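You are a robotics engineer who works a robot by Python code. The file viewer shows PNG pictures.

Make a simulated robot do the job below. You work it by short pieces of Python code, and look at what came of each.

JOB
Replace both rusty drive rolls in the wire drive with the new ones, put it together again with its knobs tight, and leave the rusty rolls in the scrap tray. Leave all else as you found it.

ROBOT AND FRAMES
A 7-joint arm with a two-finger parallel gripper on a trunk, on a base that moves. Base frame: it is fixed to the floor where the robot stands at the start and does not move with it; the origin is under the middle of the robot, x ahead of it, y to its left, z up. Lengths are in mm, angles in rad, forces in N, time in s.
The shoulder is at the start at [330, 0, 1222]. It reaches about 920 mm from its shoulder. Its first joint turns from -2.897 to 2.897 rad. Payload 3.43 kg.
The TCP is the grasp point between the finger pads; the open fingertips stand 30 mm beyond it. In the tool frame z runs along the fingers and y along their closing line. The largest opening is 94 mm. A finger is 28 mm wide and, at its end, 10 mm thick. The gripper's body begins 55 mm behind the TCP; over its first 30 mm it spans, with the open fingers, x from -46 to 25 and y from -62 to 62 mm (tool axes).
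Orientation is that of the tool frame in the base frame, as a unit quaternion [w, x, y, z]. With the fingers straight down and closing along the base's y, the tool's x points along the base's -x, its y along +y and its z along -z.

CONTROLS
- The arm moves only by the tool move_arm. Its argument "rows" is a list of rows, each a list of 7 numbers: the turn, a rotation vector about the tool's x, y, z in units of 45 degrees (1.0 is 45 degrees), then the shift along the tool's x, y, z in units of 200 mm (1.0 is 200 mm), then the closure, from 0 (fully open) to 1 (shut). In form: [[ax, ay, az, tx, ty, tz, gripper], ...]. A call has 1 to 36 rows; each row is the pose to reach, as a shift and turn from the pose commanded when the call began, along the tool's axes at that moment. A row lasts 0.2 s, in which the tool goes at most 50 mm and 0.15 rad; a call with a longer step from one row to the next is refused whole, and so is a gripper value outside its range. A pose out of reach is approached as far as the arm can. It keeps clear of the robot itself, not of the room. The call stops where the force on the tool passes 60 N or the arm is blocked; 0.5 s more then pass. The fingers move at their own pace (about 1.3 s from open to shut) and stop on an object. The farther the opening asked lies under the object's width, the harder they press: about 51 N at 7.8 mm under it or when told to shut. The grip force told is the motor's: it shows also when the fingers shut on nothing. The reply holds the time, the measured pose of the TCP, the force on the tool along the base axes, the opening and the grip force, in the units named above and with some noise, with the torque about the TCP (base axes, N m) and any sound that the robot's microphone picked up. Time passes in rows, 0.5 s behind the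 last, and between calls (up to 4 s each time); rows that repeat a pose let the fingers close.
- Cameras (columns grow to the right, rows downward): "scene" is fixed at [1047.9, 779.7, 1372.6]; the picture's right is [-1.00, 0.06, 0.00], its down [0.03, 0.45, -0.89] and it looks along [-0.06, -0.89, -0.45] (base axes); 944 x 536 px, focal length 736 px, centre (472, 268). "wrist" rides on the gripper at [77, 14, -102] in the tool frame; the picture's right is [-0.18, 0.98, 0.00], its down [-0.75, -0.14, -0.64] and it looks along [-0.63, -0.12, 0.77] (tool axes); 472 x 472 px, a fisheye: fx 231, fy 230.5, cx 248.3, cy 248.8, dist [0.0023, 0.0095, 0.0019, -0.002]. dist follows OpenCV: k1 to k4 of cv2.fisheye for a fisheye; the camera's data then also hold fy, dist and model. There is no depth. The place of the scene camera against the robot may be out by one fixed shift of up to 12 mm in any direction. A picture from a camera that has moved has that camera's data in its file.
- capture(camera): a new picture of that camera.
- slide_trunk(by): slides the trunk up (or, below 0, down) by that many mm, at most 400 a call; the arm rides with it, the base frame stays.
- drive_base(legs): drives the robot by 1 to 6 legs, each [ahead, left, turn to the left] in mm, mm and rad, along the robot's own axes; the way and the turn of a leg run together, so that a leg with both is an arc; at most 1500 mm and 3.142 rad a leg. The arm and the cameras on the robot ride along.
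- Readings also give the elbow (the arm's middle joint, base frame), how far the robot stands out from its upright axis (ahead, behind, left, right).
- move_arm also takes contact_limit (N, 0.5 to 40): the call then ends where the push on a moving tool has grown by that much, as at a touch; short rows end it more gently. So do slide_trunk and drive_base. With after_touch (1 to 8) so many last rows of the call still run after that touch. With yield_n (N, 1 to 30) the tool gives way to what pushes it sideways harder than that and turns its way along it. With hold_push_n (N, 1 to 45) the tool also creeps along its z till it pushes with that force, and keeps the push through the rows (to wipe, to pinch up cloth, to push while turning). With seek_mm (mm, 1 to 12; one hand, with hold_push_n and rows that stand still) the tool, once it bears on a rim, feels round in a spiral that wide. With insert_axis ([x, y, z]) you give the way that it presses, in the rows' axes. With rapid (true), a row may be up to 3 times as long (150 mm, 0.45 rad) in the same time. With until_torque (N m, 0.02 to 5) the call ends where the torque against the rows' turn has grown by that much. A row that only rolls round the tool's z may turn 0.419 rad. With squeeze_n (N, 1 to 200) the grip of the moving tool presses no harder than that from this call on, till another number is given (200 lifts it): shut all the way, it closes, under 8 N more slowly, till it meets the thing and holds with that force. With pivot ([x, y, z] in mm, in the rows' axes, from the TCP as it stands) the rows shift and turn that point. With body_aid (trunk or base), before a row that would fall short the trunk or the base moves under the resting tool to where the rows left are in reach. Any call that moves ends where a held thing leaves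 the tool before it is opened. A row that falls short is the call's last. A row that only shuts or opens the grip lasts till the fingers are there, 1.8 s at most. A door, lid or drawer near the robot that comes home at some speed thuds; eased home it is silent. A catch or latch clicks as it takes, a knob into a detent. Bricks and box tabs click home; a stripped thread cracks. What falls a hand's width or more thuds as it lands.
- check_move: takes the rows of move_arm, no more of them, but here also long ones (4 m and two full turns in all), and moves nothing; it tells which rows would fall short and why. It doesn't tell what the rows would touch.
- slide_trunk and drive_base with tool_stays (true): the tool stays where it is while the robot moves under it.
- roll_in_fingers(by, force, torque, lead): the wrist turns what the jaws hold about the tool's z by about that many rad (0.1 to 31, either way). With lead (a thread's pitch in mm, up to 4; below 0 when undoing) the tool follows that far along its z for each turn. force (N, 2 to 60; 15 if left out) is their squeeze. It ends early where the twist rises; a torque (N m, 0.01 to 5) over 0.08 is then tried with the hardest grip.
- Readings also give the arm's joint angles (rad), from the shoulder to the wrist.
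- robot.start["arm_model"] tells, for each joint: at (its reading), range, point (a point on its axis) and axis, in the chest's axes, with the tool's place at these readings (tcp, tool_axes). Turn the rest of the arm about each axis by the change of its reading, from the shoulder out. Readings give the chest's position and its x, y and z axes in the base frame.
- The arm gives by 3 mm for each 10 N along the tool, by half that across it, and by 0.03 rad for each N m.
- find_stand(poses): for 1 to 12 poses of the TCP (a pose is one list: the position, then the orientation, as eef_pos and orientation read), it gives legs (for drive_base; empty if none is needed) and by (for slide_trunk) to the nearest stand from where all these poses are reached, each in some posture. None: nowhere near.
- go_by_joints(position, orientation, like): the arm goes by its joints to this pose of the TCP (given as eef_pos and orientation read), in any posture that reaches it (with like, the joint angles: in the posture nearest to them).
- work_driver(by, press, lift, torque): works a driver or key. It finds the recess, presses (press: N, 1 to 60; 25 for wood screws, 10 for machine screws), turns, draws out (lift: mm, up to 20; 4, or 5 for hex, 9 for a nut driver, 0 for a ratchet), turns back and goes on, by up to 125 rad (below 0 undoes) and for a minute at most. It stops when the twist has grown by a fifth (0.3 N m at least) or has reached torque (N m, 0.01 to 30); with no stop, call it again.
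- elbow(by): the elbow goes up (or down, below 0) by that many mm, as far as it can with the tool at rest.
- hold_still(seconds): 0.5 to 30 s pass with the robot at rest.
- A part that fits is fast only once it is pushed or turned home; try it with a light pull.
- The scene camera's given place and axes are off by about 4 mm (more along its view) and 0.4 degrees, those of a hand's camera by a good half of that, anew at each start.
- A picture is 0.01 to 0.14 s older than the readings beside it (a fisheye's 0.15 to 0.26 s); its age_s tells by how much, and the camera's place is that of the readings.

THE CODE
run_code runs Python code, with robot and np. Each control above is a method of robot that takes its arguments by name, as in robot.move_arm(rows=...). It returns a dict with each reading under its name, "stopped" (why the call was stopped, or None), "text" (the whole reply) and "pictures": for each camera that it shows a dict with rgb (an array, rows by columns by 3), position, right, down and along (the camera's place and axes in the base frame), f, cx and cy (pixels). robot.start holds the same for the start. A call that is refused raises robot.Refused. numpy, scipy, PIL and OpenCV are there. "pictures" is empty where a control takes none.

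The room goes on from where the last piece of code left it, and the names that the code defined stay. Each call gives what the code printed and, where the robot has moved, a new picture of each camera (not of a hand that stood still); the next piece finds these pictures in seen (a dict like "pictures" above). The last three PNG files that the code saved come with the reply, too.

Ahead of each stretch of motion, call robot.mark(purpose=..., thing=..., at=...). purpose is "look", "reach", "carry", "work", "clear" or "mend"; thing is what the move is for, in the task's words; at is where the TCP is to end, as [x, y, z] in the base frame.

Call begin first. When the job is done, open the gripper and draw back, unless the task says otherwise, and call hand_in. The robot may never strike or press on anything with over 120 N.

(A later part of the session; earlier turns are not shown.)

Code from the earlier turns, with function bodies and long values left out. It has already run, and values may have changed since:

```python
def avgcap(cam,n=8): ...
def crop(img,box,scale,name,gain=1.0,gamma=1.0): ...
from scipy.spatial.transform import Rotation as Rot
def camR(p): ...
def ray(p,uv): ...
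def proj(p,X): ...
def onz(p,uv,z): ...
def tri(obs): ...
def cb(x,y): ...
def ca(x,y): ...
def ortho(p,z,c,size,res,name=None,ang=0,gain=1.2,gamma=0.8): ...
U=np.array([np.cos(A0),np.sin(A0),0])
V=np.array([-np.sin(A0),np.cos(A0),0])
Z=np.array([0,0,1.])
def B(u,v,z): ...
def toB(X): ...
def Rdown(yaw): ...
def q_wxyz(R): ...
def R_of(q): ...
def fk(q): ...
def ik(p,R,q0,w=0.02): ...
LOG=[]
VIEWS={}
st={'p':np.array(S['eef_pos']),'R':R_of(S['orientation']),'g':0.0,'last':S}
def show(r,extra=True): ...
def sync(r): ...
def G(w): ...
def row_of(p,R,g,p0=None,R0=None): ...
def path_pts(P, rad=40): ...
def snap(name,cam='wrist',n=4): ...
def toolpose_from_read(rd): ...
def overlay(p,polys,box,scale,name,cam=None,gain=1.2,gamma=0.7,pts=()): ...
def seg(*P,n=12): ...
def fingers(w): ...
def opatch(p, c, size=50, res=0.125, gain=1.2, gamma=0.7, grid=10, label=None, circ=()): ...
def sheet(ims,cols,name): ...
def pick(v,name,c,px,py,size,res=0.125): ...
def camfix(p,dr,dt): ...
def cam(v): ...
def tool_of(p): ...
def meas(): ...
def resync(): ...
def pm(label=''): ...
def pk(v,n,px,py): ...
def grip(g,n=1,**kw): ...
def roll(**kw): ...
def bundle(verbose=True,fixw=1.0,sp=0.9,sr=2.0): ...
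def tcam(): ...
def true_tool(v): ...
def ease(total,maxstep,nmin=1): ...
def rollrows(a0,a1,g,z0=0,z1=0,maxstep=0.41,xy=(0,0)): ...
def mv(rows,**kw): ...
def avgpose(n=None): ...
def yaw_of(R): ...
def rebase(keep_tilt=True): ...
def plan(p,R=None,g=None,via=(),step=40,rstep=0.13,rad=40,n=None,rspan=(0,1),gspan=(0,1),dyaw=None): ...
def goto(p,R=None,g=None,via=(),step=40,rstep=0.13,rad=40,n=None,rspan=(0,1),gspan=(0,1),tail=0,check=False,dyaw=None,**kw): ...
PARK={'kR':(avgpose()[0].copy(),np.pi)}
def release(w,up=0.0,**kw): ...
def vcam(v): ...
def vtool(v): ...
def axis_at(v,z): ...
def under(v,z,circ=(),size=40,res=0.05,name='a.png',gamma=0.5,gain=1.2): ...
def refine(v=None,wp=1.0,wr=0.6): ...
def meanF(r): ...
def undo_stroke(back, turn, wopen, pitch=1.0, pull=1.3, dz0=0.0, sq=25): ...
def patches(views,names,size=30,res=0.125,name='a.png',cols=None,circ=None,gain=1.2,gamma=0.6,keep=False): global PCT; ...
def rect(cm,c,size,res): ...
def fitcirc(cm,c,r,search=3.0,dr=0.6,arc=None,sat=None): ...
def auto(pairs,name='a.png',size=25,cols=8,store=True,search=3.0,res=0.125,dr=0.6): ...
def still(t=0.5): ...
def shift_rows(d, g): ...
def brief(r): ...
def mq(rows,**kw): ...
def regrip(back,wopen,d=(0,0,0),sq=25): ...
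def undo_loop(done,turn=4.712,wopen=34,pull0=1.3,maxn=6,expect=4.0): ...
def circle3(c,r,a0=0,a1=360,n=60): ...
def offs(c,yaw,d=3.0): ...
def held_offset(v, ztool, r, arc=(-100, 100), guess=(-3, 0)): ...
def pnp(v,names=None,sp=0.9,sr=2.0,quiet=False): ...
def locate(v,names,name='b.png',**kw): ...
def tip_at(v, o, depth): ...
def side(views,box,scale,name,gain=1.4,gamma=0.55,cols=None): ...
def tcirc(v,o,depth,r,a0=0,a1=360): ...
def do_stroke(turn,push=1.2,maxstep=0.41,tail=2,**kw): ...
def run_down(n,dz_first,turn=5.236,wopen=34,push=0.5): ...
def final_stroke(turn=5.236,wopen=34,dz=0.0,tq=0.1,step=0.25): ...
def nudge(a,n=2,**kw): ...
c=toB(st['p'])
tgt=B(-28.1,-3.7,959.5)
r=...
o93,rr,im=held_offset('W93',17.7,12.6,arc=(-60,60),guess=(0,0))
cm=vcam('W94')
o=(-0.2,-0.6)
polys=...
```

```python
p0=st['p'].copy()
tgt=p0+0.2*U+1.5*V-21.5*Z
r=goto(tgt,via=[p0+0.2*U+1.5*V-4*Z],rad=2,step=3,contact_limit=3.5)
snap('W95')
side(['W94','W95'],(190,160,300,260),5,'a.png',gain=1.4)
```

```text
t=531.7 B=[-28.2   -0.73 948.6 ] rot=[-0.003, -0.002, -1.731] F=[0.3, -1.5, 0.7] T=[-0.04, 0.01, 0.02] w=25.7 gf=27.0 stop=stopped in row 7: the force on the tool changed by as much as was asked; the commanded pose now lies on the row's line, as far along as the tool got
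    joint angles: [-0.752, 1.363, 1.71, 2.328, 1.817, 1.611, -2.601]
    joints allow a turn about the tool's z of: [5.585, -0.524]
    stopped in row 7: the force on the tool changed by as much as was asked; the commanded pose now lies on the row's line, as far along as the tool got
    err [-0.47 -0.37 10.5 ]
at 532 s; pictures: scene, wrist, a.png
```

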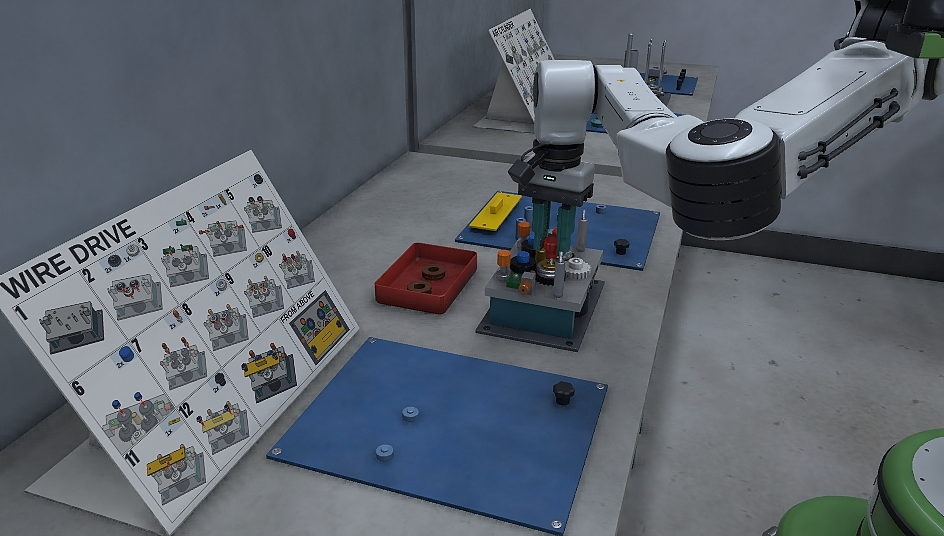

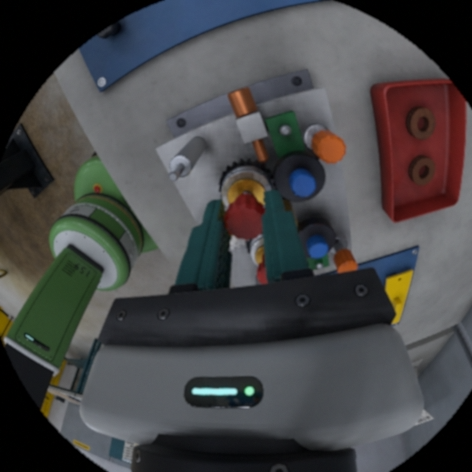

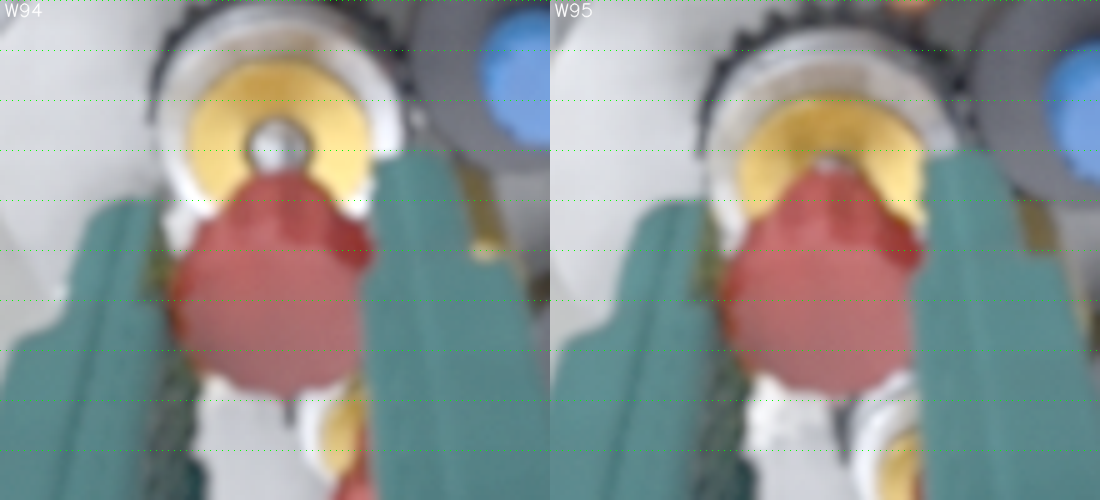

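```python
tp,R=locate('W95','blL blR orL orR n1',name='b.png')
cm=vcam('W95'); o=(-0.2,-0.6)
print('washer',fitcirc(cm,(-28.4,-3.4,894),14.3,arc=(10,150)))
print('washer94',fitcirc(vcam('W94'),(-28.4,-3.4,894),14.3,arc=(10,150)))
polys=[tcirc('W95',o,18.7,12.6),tcirc('W95',o,42.7,8),circle3((-28.4,-3.4,894),14.5),circle3((-28.4,-3.4,907.5),3),circle3((-28.4,-3.4,894),5)]
overlay(VIEWS['W95'],polys,(205,155,285,250),10,'a.png',cam=cm)
print('tip',tip_at('W95',o,42.7), 'st',toB(st['p']))
```

```text
W95 TCP [-28.76  -3.07 948.27] [-0.0027, -0.0029, -1.7318] res {'blL': 0.2, 'blR': 0.9, 'orL': 0.3, 'orR': 1.2, 'n1': 0.1}
washer (array([-28.08,  -1.37, 894.  ]), np.float64(14.398231973613953), np.float64(2.212047680122621))
washer94 (array([-27.71,  -1.54, 894.  ]), np.float64(14.380131615959733), np.float64(2.2632201540915995))
tip [-29.33  -3.31 905.57] st [-28.37  -2.57 948.5 ]
at 532 s; pictures: b.png, a.png
```

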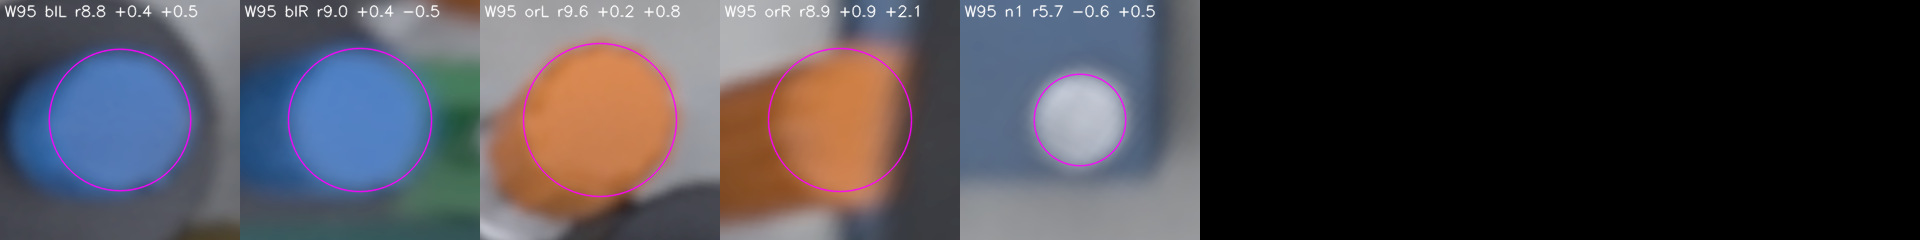

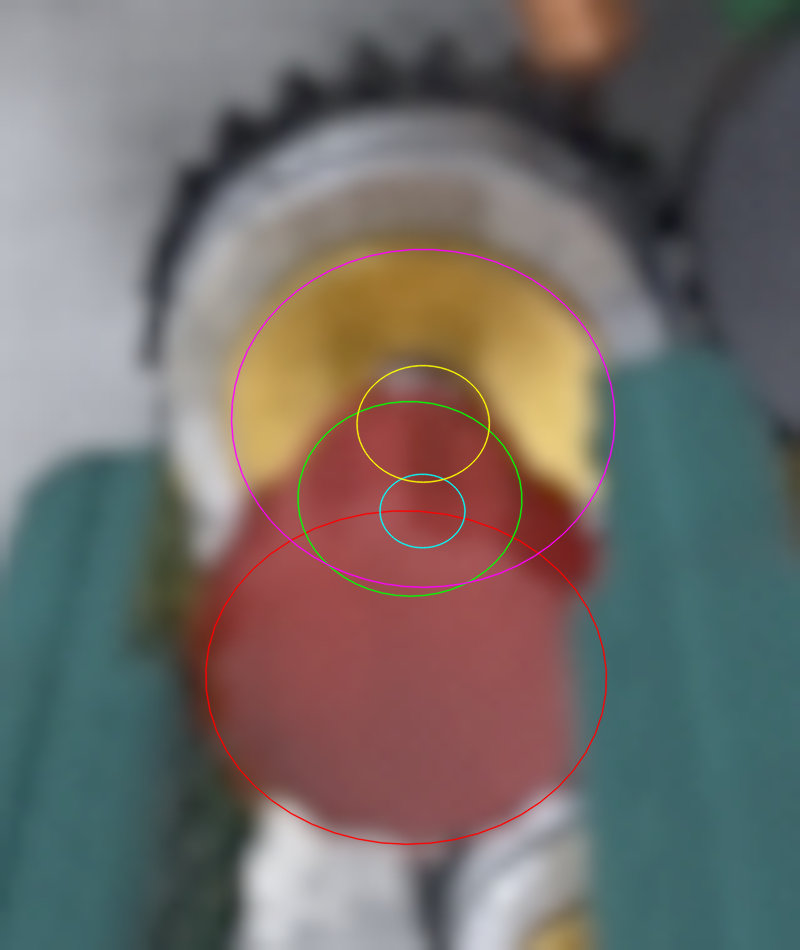

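```python
p0=st['p'].copy()
d=0.7*U-0.3*V
r=goto(p0+d-10.5*Z,via=[p0+d-0.3*Z],rad=0.3,step=2,contact_limit=5)
snap('W96')
side(['W94','W95','W96'],(190,160,300,260),4,'a.png',gain=1.4)
```

```text
t=533.0 B=[-28.35  -2.97 947.6 ] rot=[-0.004, 0.003, -1.731] F=[-1.7, 0.2, -0.7] T=[-0.04, 0.05, -0.02] w=25.7 gf=27.7 stop=stopped in row 4: the force on the tool changed by as much as was asked; the commanded pose now lies on the row's line, as far along as the tool got
    joint angles: [-0.749, 1.363, 1.712, 2.323, 1.817, 1.611, -2.601]
    joints allow a turn about the tool's z of: [5.585, -0.524]
    stopped in row 4: the force on the tool changed by as much as was asked; the commanded pose now lies on the row's line, as far along as the tool got
    err [ 0.01 -0.68  9.49]
at 533 s; pictures: scene, wrist, a.png
```

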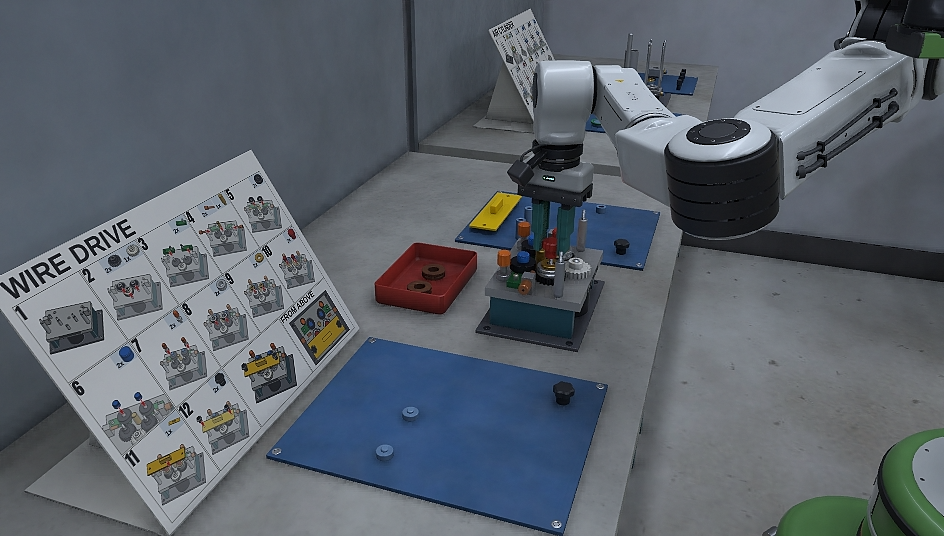

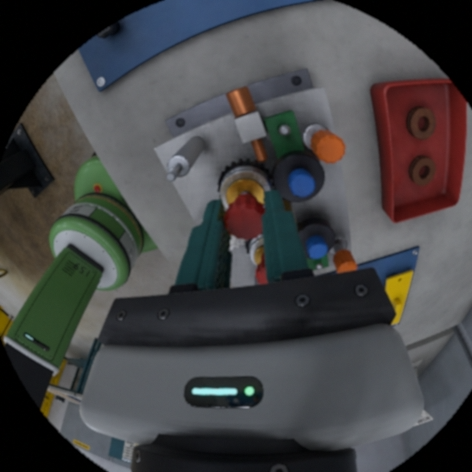

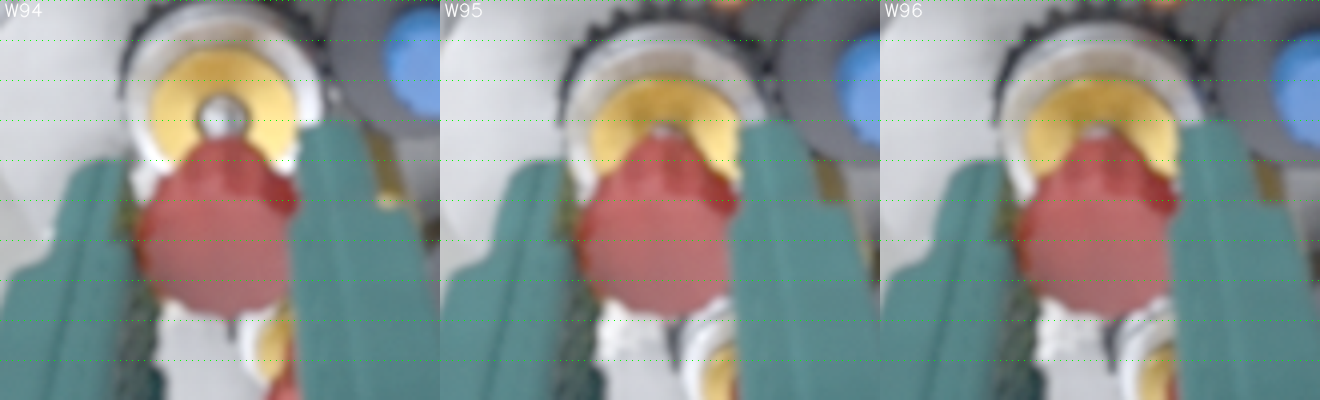

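```python
side(['W80','W81','W82','W93','W94','W96'],(205,160,285,250),5,'a.png',gain=1.4,cols=3)
tp,R=locate('W96','blL blR orL n1',name='b.png')
print(tip_at('W96',(-0.2,-0.6),42.7))
for v in ['W81','W82']:
    print(v,toB(vtool(v)[0]), (vtool(v)[1]*Rdown(0).inv()).as_rotvec())
```

```text
W96 TCP [-27.64  -4.12 946.81] [-0.0014, 0.0014, -1.7305] res {'blL': 0.1, 'blR': 0.4, 'orL': 0.1, 'n1': 0.1}
[-28.34  -4.24 904.11]
W81 [-25.96 -67.33 958.74] [-0.01 -0.   -1.93]
W82 [-27.84 -67.26 945.04] [-0.   -0.   -1.93]
at 533 s; pictures: a.png, b.png
```

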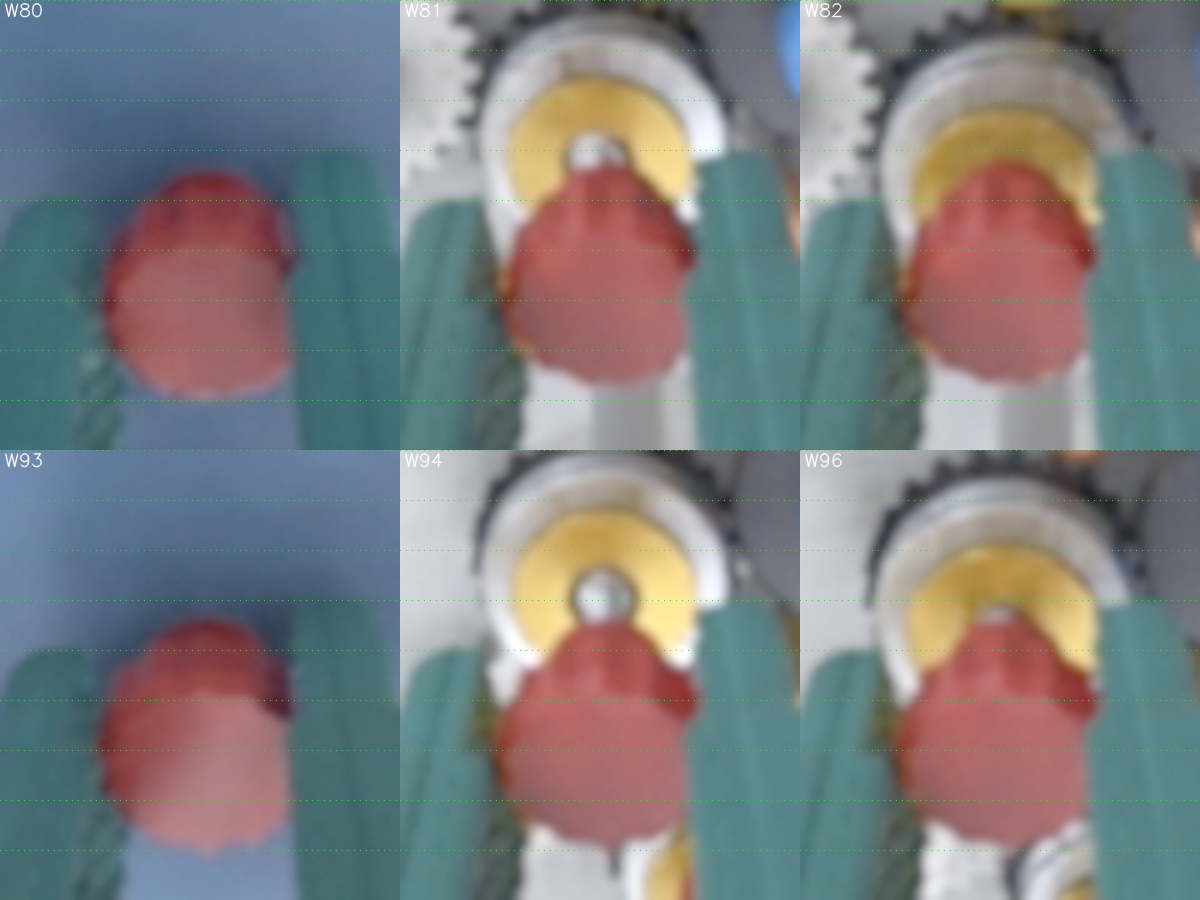

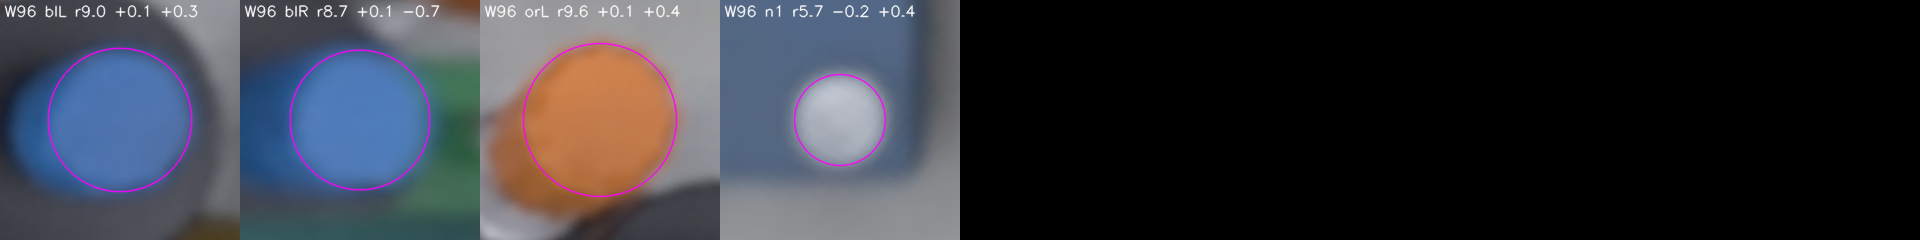

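```python
robot.mark(purpose='work',thing='left red knob (screw on)',at=B(-28.1,-3.7,938).tolist())
s=shift_rows((-0.3,0.4,0),1.0)
rows=[[0,0,x[2]]+s[3:] for x in rollrows(0,5.236,1.0)]; rows+=[rows[-1]]*2
r=robot.move_arm(rows=rows,hold_push_n=5,until_torque=0.25); st['last']=r; LOG.append({k:v for k,v in r.items() if k!='pictures'})
brief(r); print(r['text'])
p,R=avgpose(); st['p']=p; st['R']=Rot.from_rotvec([0,0,yaw_of(R)-yaw_of(st['R'])])*st['R']
snap('W97')
side(['W83','W97'],(190,160,300,260),5,'a.png',gain=1.4)
```

```text
t=537.1 B=[-28.1  -3.3 938.7] F(uvz)=[-4.52 -1.82  5.42] T=[0.03, 0.0, -0.02] w=25.7 q6=1.152 q7=2.559 elbow z=1281.4 stop=None
clock: 537.1
eef_pos: [872.8, -172.2, 938.7]
orientation: [0.0, 0.514, 0.858, -0.001]
ft_force: [-4.6, 0.7, 4.3]
mean force: [-4.87, 0.06, 5.42]
torque: [0.03, 0.0, -0.02]
gripper_width: 25.7
finger_force: 27.5
joint angles: [-0.651, 1.754, 1.972, 2.321, 1.71, 1.152, 2.559]
elbow: [800.9, 134.9, 1281.4]
joints allow a turn about the tool's z of: [0.349, -5.76]
trunk travel left (down, up): [-425.0, 185.0]
robot x, y, heading: [155.5, -59.9, 0.002]
stands out: [771.0, 450.0, 339.0, 335.0]
chest position: [487.2, -61.0, 1229.9]
chest axes: [[1.0, -0.0018, 0.0], [0.0018, 1.0, -0.0001], [0.0, 0.0001, 1.0]]
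at 537 s; pictures: scene, wrist, a.png
```

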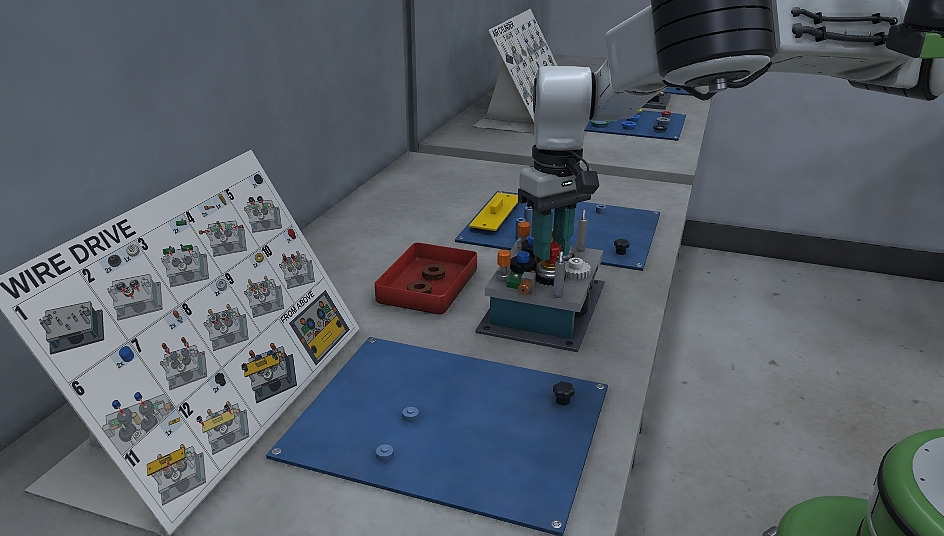

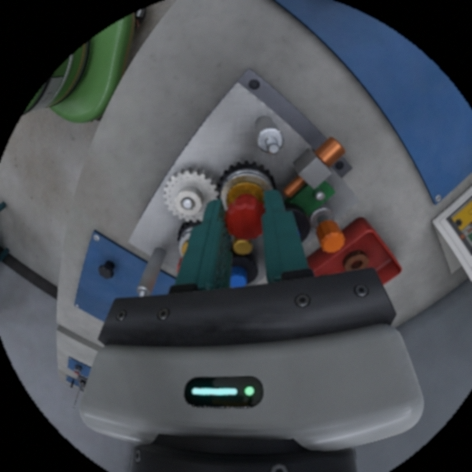

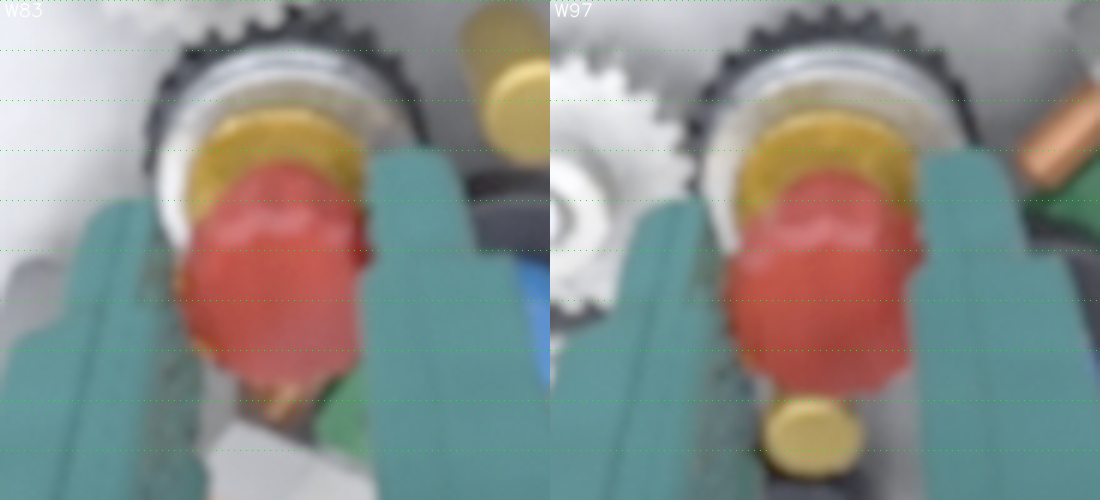

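```python
r=mq([shift_rows((-0.3,-0.1,3.3),1.0)]*2); brief(r)
```

```text
t=537.6 B=[-28.1  -3.3 938.8] F(uvz)=[-0.12 -0.48 -4.8 ] T=[-0.04, -0.04, -0.02] w=25.7 q6=1.152 q7=2.555 elbow z=1281.4 stop=None
at 538 s; pictures: scene, wrist
```

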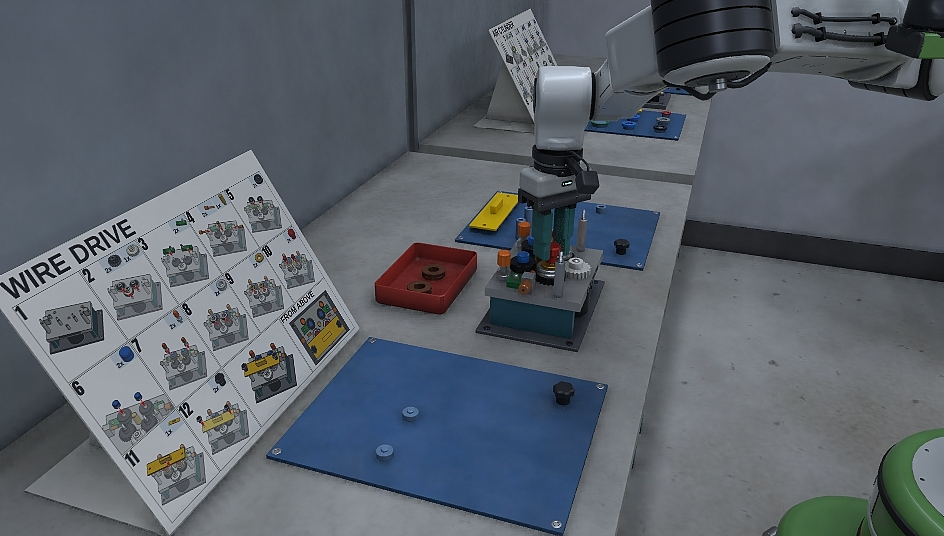

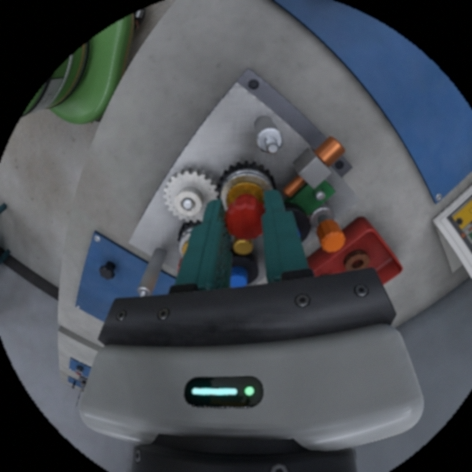

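```python
r=run_down(3,-0.8)
snap('W98')
side(['W84','W98'],(190,160,300,260),5,'a.png',gain=1.4)
```

```text
t=547.1 B=[-28.43  -2.78 940.5 ] F(uvz)=[-3.2  -0.99  1.56] T=[0.03, 0.04, 0.04] w=26.1 q6=1.14 q7=2.562 elbow z=1284.8 stop=None
  t=556.2 B=[-28.56  -2.73 939.8 ] F(uvz)=[-3.49  1.55  2.08] T=[-0.03, 0.23, 0.02] w=26.2 q6=1.141 q7=2.557 elbow z=1282.9 stop=None
  t=565.5 B=[-26.98  -2.61 938.5 ] F(uvz)=[-3.34 -1.02 -0.11] T=[0.03, -0.11, 0.02] w=26.1 q6=1.122 q7=2.557 elbow z=1289.4 stop=None
at 566 s; pictures: scene, wrist, a.png
```

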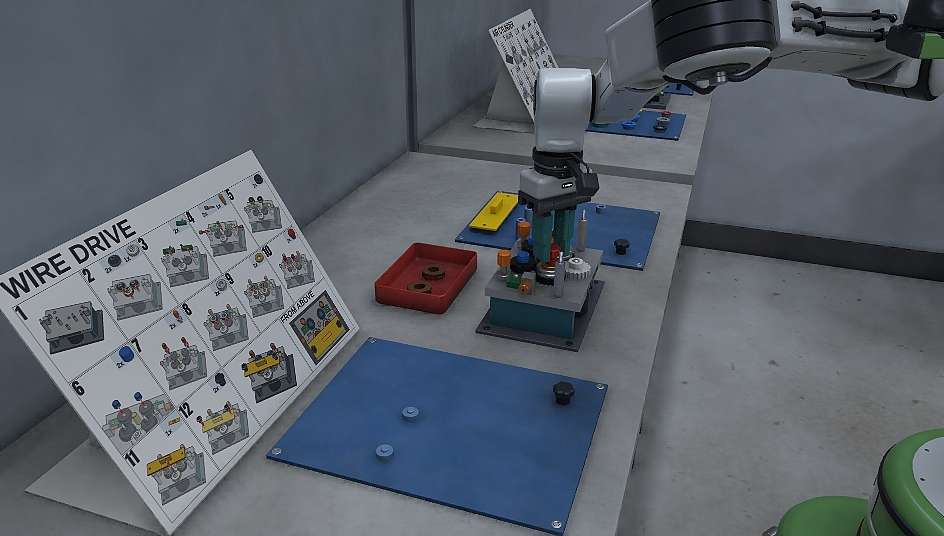

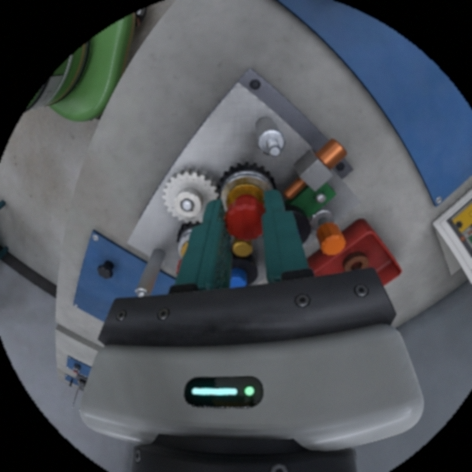

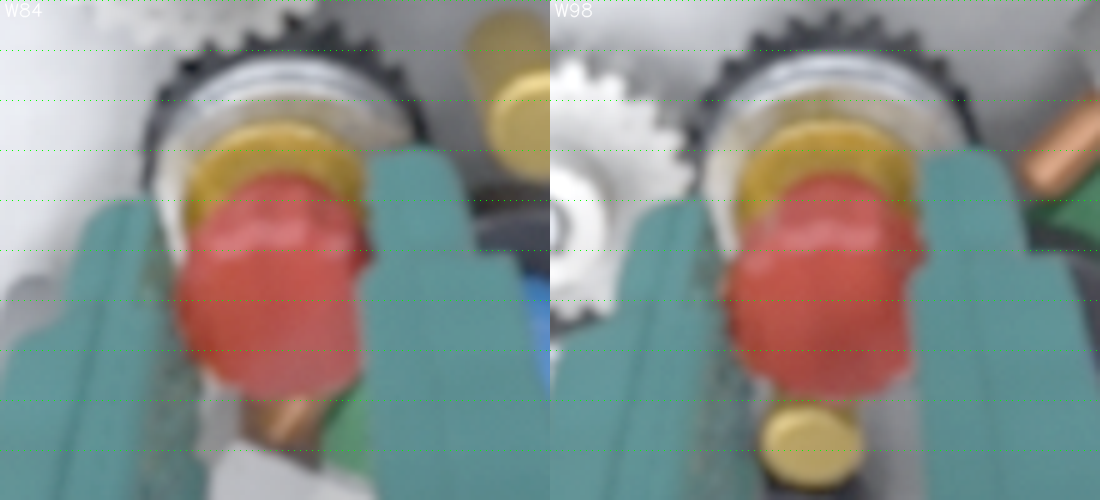

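```python
r=final_stroke(tq=0.2,step=0.25)
snap('W99')
```

```text
t=575.5 B=[-29.11  -2.96 935.  ] F(uvz)=[2.58 0.32 0.6 ] T=[0.06, 0.04, 0.07] w=25.6 q6=1.127 q7=2.545 elbow z=1285.2 stop=None
turned 5.165
at 575 s; pictures: scene, wrist
```

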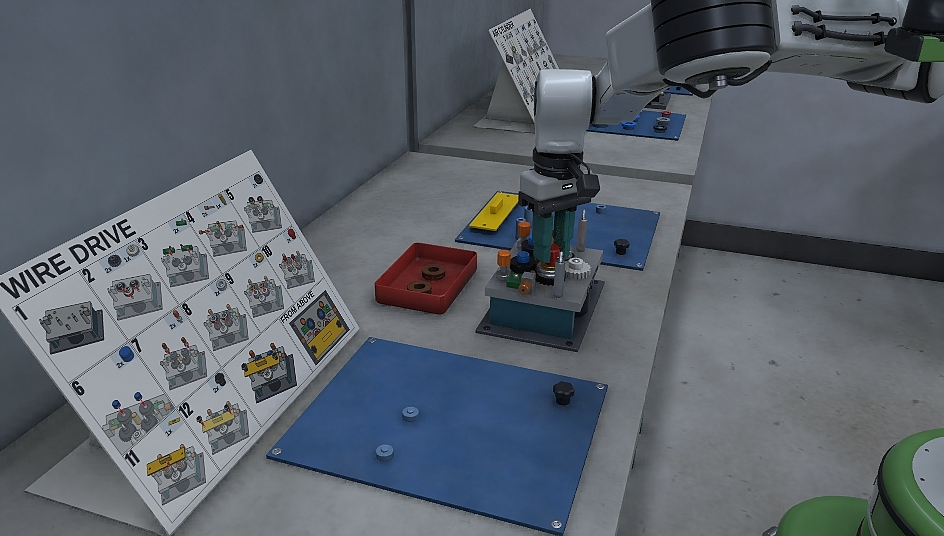

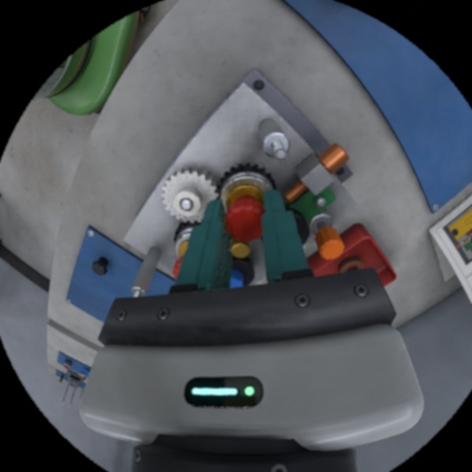

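```python
r=final_stroke(turn=2.094,dz=0.8,tq=0.2,step=0.12)
snap('W100')
```

```text
t=581.6 B=[-27.94  -2.9  938.3 ] F(uvz)=[ 0.36 -0.61  1.1 ] T=[-0.02, 0.01, -0.13] w=25.7 q6=1.222 q7=0.984 elbow z=1262.7 stop=stopped in row 6: the torque grew by the amount asked; the commanded pose is now the measured one
turned 0.511
at 582 s; pictures: scene, wrist
```

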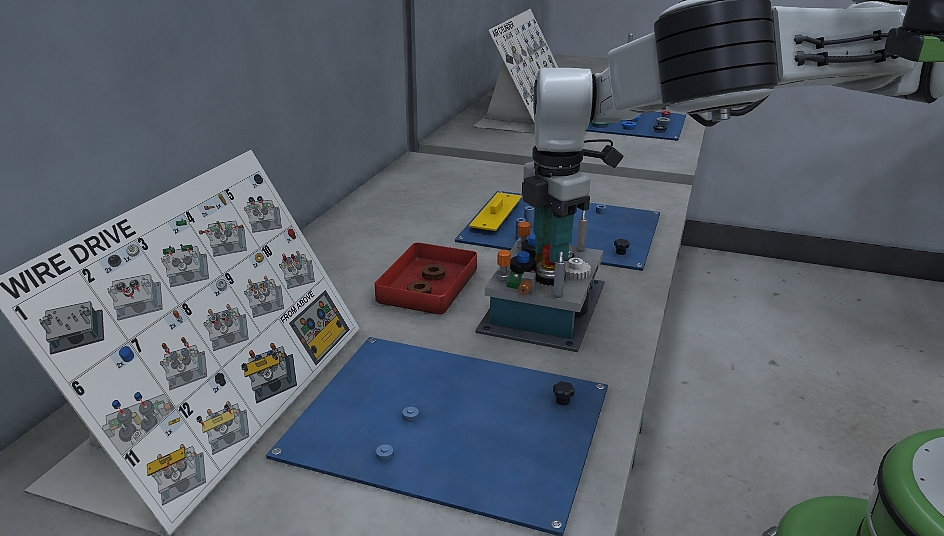

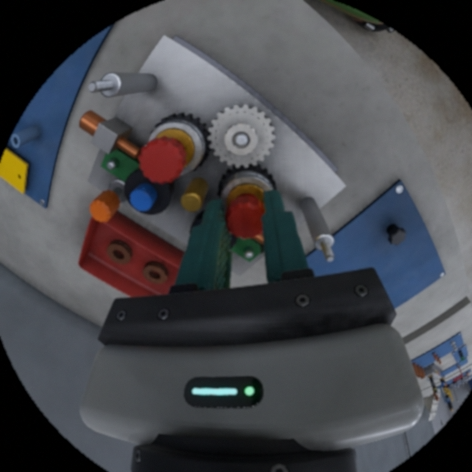

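```python
r=nudge(0.3,3)
```

```text
t=582.5 B=[-27.81  -2.96 938.3 ] F(uvz)=[ 2.36 -0.2  -0.4 ] T=[0.07, 0.02, 0.23] w=25.7 q6=1.203 q7=1.272 elbow z=1266.1 stop=None
   turned 0.292
at 582 s; pictures: scene, wrist
```

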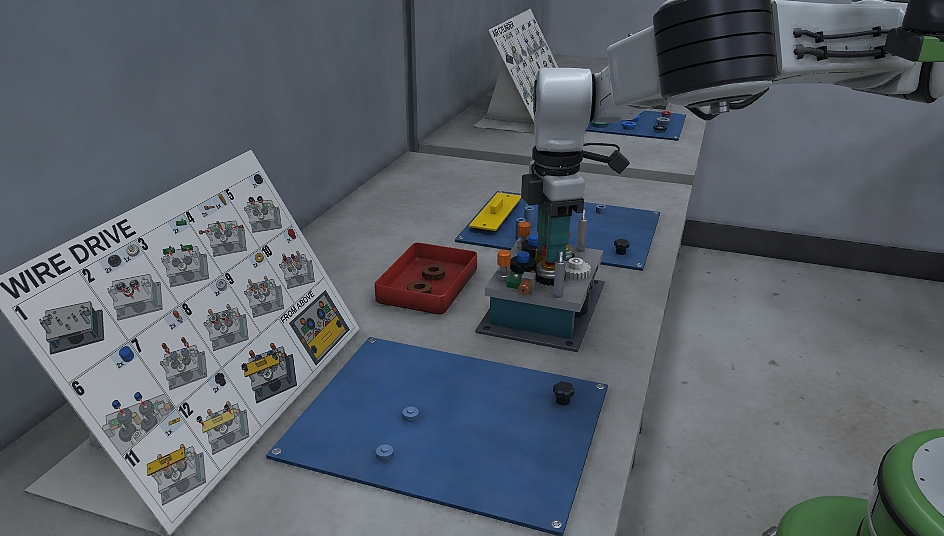

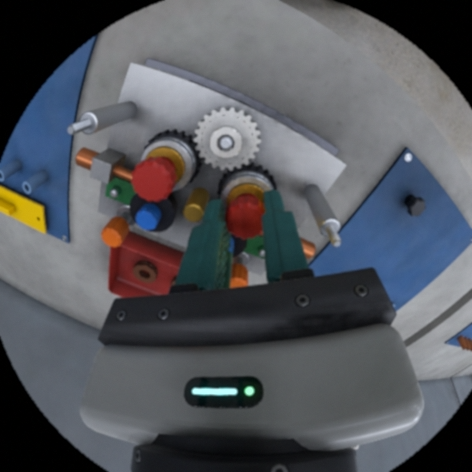

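```python
c=toB(st['p'])
robot.mark(purpose='clear',thing='left red knob',at=B(c[0],c[1],995).tolist())
release(36)
robot.mark(purpose='reach',thing='cover',at=PARK['cover'][0].tolist())
tgt=B(161.5,-347.8,877)
r=goto(tgt,R=Rdown(np.pi/2),via=[B(c[0],c[1],1002),B(90,-220,1002),B(161.5,-347.8,930)],rspan=(0.1,0.9),rad=40,tail=3)
snap('W101')
side(['W15','W16','W19','W20','W101'],(100,60,400,320),1.6,'a.png',gain=1.2,cols=3)
for v in ['W15','W16','W17','W18','W19','W20','W101']: print(v,toB(vtool(v)[0]),(vtool(v)[1]*Rdown(0).inv()).as_rotvec().round(4).tolist(),VIEWS[v]['read']['gripper_width'])
```

```text
t=583.2 B=[-27.92  -1.92 938.7 ] rot=[-0.004, 0.001, 0.596] F=[0.1, 0.0, -0.4] T=[-0.03, 0.0, -0.01] w=35.5 gf=0.0 stop=None
    mean force: [1.81, -0.81, -0.75]
    joint angles: [-0.674, 1.714, 1.939, 2.328, 1.723, 1.203, 1.281]
    joints allow a turn about the tool's z of: [1.745, -4.363]
t=586.9 B=[ 163.08 -349.87  877.8 ] rot=[0.001, 0.004, 1.573] F=[-0.4, 0.3, -0.5] T=[0.04, -0.01, -0.01] w=35.5 gf=0.1 stop=None
    mean force: [0.0, -0.09, -0.38]
    joint angles: [0.454, 1.477, 1.871, 1.073, 1.506, 1.26, 0.433]
    joints allow a turn about the tool's z of: [2.443, -3.491]
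    err [ 1.16 -2.19  0.51]
W15 [-99.21 200.71 840.07] [-0.0038, -0.0047, -3.1382] 36.1
W16 [-52.63 -35.58 962.26] [0.0024, 0.0031, 1.5651] 28.3
W17 [-52.6  -35.99 959.93] [-0.0054, -0.0036, 1.5741] 11.1
W18 [-53.2  -36.32 984.18] [-0.0082, -0.0011, 1.5739] 11.1
W19 [ 161.24 -347.79  851.36] [-0.0057, -0.0043, 1.5732] 11.1
W20 [ 161.43 -347.76  850.96] [-0.0055, -0.0043, 1.5732] 28.1
W101 [ 162.66 -349.99  877.51] [0.0016, 0.0029, 1.572] 35.5
at 587 s; pictures: scene, wrist, a.png
```

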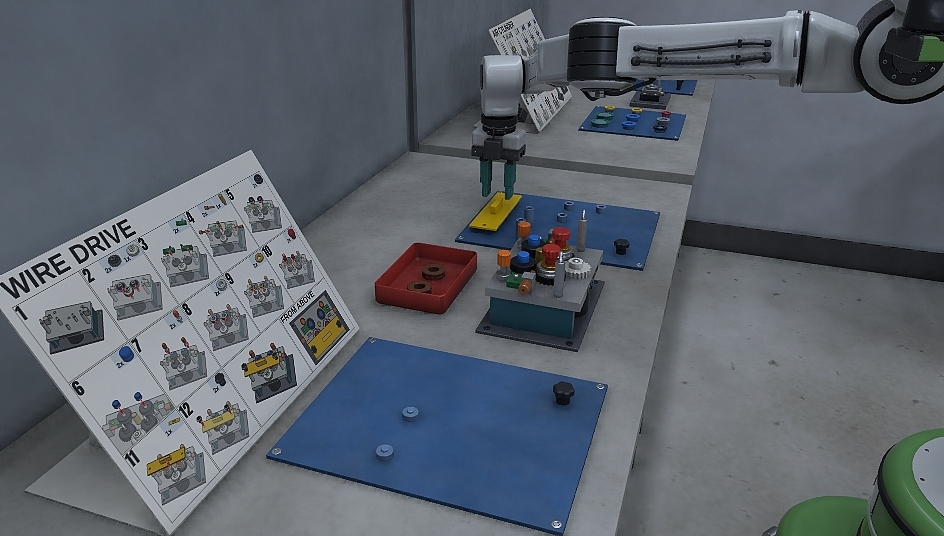

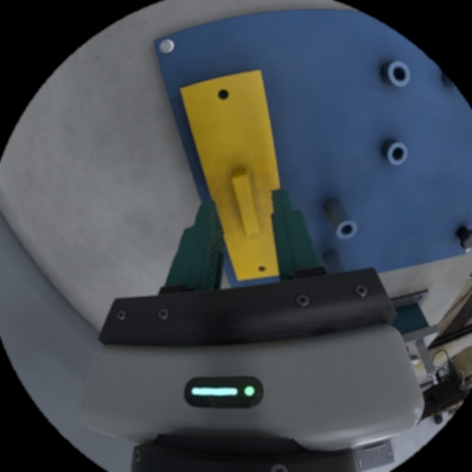

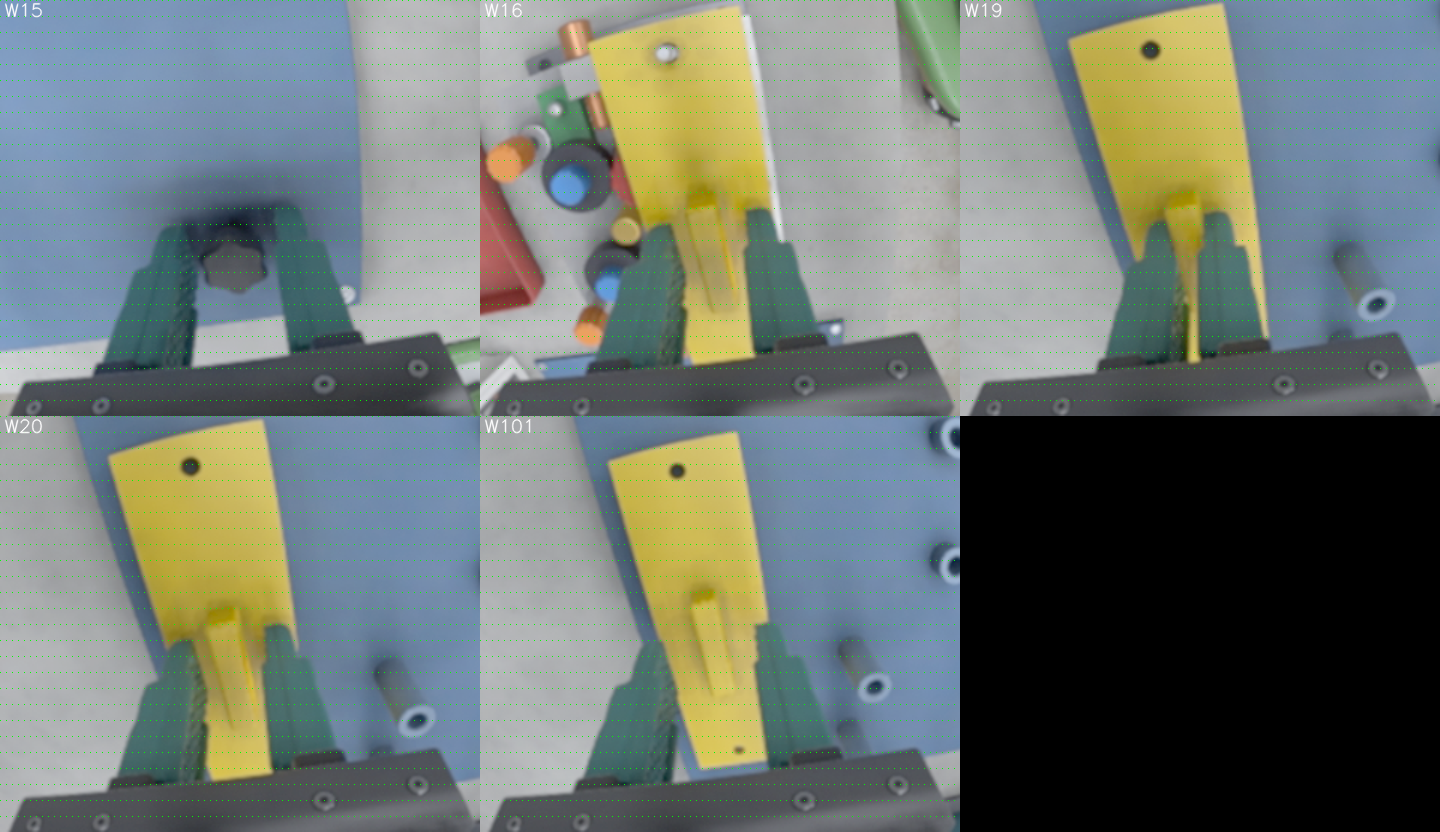

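```python
cm=vcam('W101')
hs=[]
for dv in (-80,80):
    c,rr,sc=fitcirc(cm,(161.5,-347.8+dv,817.7),3.6,search=4); hs.append(c); print(c,rr,sc)
hs=np.array(hs); mid=hs.mean(0); print('mid',mid,'len',np.linalg.norm(hs[1]-hs[0]),'ang',np.arctan2(-(hs[1]-hs[0])[0],(hs[1]-hs[0])[1]),'axis',axis_at('W101',817.7))
ims=[opatch(cm,c,24,0.06,1.1,0.8,grid=5,circ=(3.6,)) for c in hs]+[opatch(cm,(mid[0],mid[1],837),64,0.16,1.1,0.9,grid=5)]
sheet(ims,3,'a.png')
for v in ['W17','W18','W19','W20']:
    p,R=vtool(v); cmv=vcam(v); zc=p[2]-33.4
    a=toB(p+R.apply([80,0,33.4])); c,rr,sc=fitcirc(cmv,a,3.6,search=3)
    print(v,R.inv().apply(B(*c)-p),rr)
```

```text
[ 163.52 -427.52  817.7 ] 3.024451437416743 4.279058655999968
[ 163.06 -267.74  817.7 ] 2.719553015892142 2.731136943564946
mid [ 163.29 -347.63  817.7 ] len 159.77769824963232 ang 0.002897374257689631 axis [ 162.53 -350.1   817.7 ]
W17 [79.75 -0.54 33.4 ] 3.054417290512693
W18 [79.79  0.05 33.4 ] 3.662432912800707
W19 [79.81  0.05 33.4 ] 3.145021799019144
W20 [79.7  -0.01 33.4 ] 3.123313061948574
at 587 s; pictures: a.png
```

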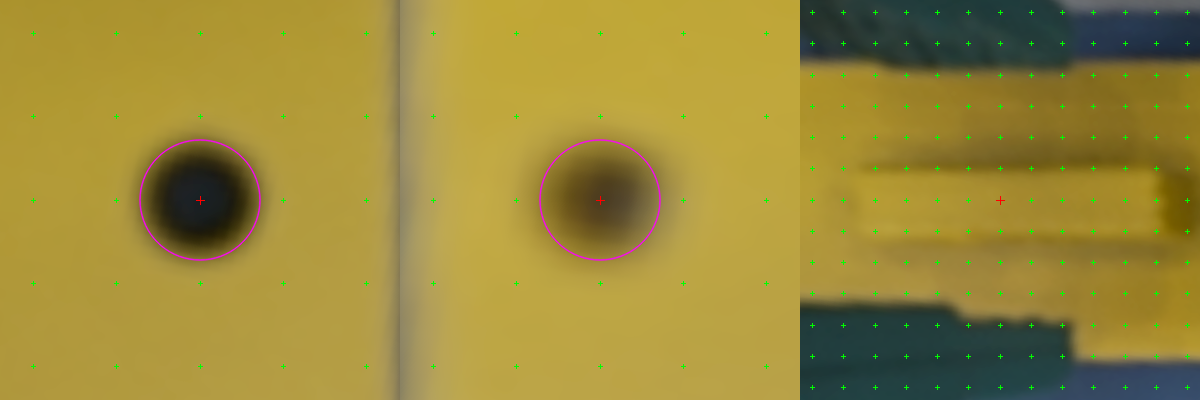

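```python
tgt=st['p']+0.9*U+1.8*V-25.8*Z
r=goto(tgt,g=G(26),gspan=(0,0.01),step=10,tail=2)
snap('W102')
v='W102'; p,R=vtool(v); cmv=vcam(v)
a=toB(p+R.apply([80,0,p[2]-817.7])); c,rr,sc=fitcirc(cmv,a,3.3,search=4); print(R.inv().apply(B(*c)-p),rr)
```

```text
t=588.9 B=[ 164.17 -347.03  851.9 ] rot=[0.003, 0.004, 1.573] F=[-0.4, 0.1, -0.4] T=[0.01, 0.01, -0.01] w=25.6 gf=0.0 stop=None
    mean force: [-0.16, -0.18, -0.15]
    joint angles: [0.473, 1.433, 1.885, 1.018, 1.52, 1.23, 0.461]
    joints allow a turn about the tool's z of: [2.443, -3.491]
    err [ 1.4 -1.8  0.9]
[80.6   0.34 34.4 ] 3.1915824511326094
at 589 s; pictures: scene, wrist
```

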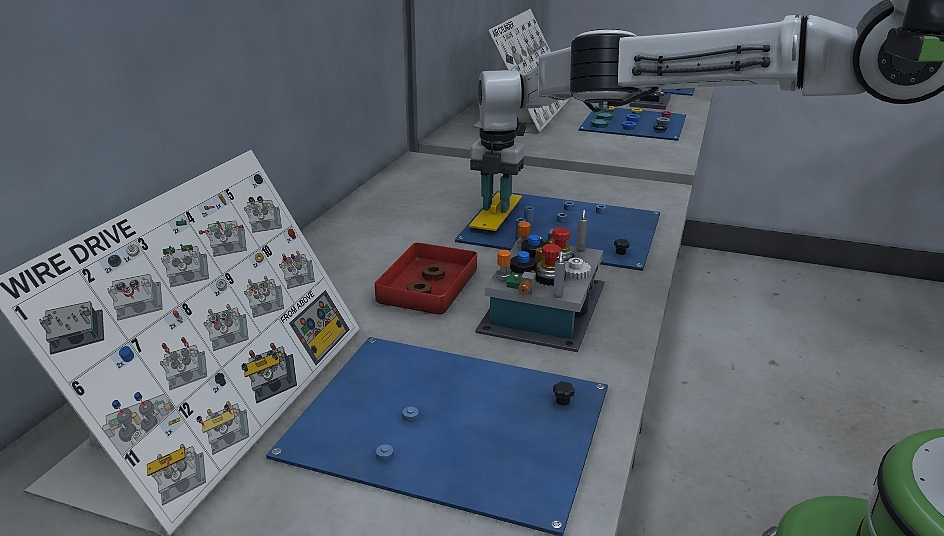

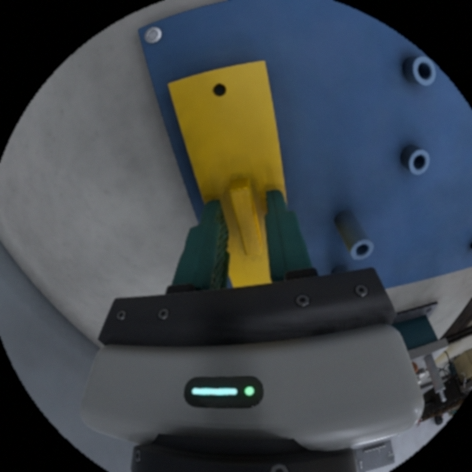

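```python
r=grip(1.0,1,squeeze_n=35)
assert 9.5<r['gripper_width']<13
snap('W103')
def hole_in_tool(v,depth=34.4,guess=(80.4,0)):
    p,R=vtool(v); a=toB(p+R.apply([guess[0],guess[1],depth])); c,rr,sc=fitcirc(vcam(v),a,3.3,search=3); return R.inv().apply(B(*c)-p),rr
print(hole_in_tool('W103'))
refine('W103',wp=0.6,wr=0.5)
c=toB(st['p'])
robot.mark(purpose='carry',thing='cover',at=B(-52.6,-35.5,961).tolist())
r=goto(B(-52.6,-35.4,985),R=Rdown(np.pi/2),via=[B(c[0],c[1],960),B(100,-255,1015),B(-52.6,-35.4,1015)],rad=35,step=36,tail=3)
snap('W104'); print(hole_in_tool('W104'))
side(['W18','W104'],(170,50,290,140),5,'a.png',gain=1.1,gamma=0.7)
```

```text
t=589.9 B=[ 163.17 -346.47  850.5 ] rot=[-0.002, 0.003, 1.573] F=[-0.4, 0.3, 0.0] T=[0.01, 0.03, -0.03] w=11.0 gf=31.8 stop=None
    mean force: [0.14, 0.19, 0.19]
    joint angles: [0.468, 1.435, 1.888, 1.031, 1.525, 1.227, 0.45]
    joints allow a turn about the tool's z of: [2.443, -3.491]
(array([80.47, -0.13, 34.4 ]), np.float64(3.1632677652183254))
t=592.0 B=[ 111.83 -266.7  1008.4 ] rot=[-0.009, -0.0, 1.577] F=[0.1, 0.2, 0.8] T=[-0.08, 0.04, 0.0] w=0.0 gf=21.4 stop=stopped in row 9: the held thing left the tool; the commanded pose is now the measured one
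    joint angles: [0.106, 1.733, 1.785, 1.651, 1.428, 1.346, 0.237]
    joints allow a turn about the tool's z of: [2.618, -3.316]
    heard: thud
    stopped in row 9: the held thing left the tool; the commanded pose is now the measured one
    err [ 163.91 -231.33   22.65]
(array([79.01,  0.81, 34.39]), np.float64(3.1932634999375686))
at 592 s; pictures: scene, wrist, a.png
```

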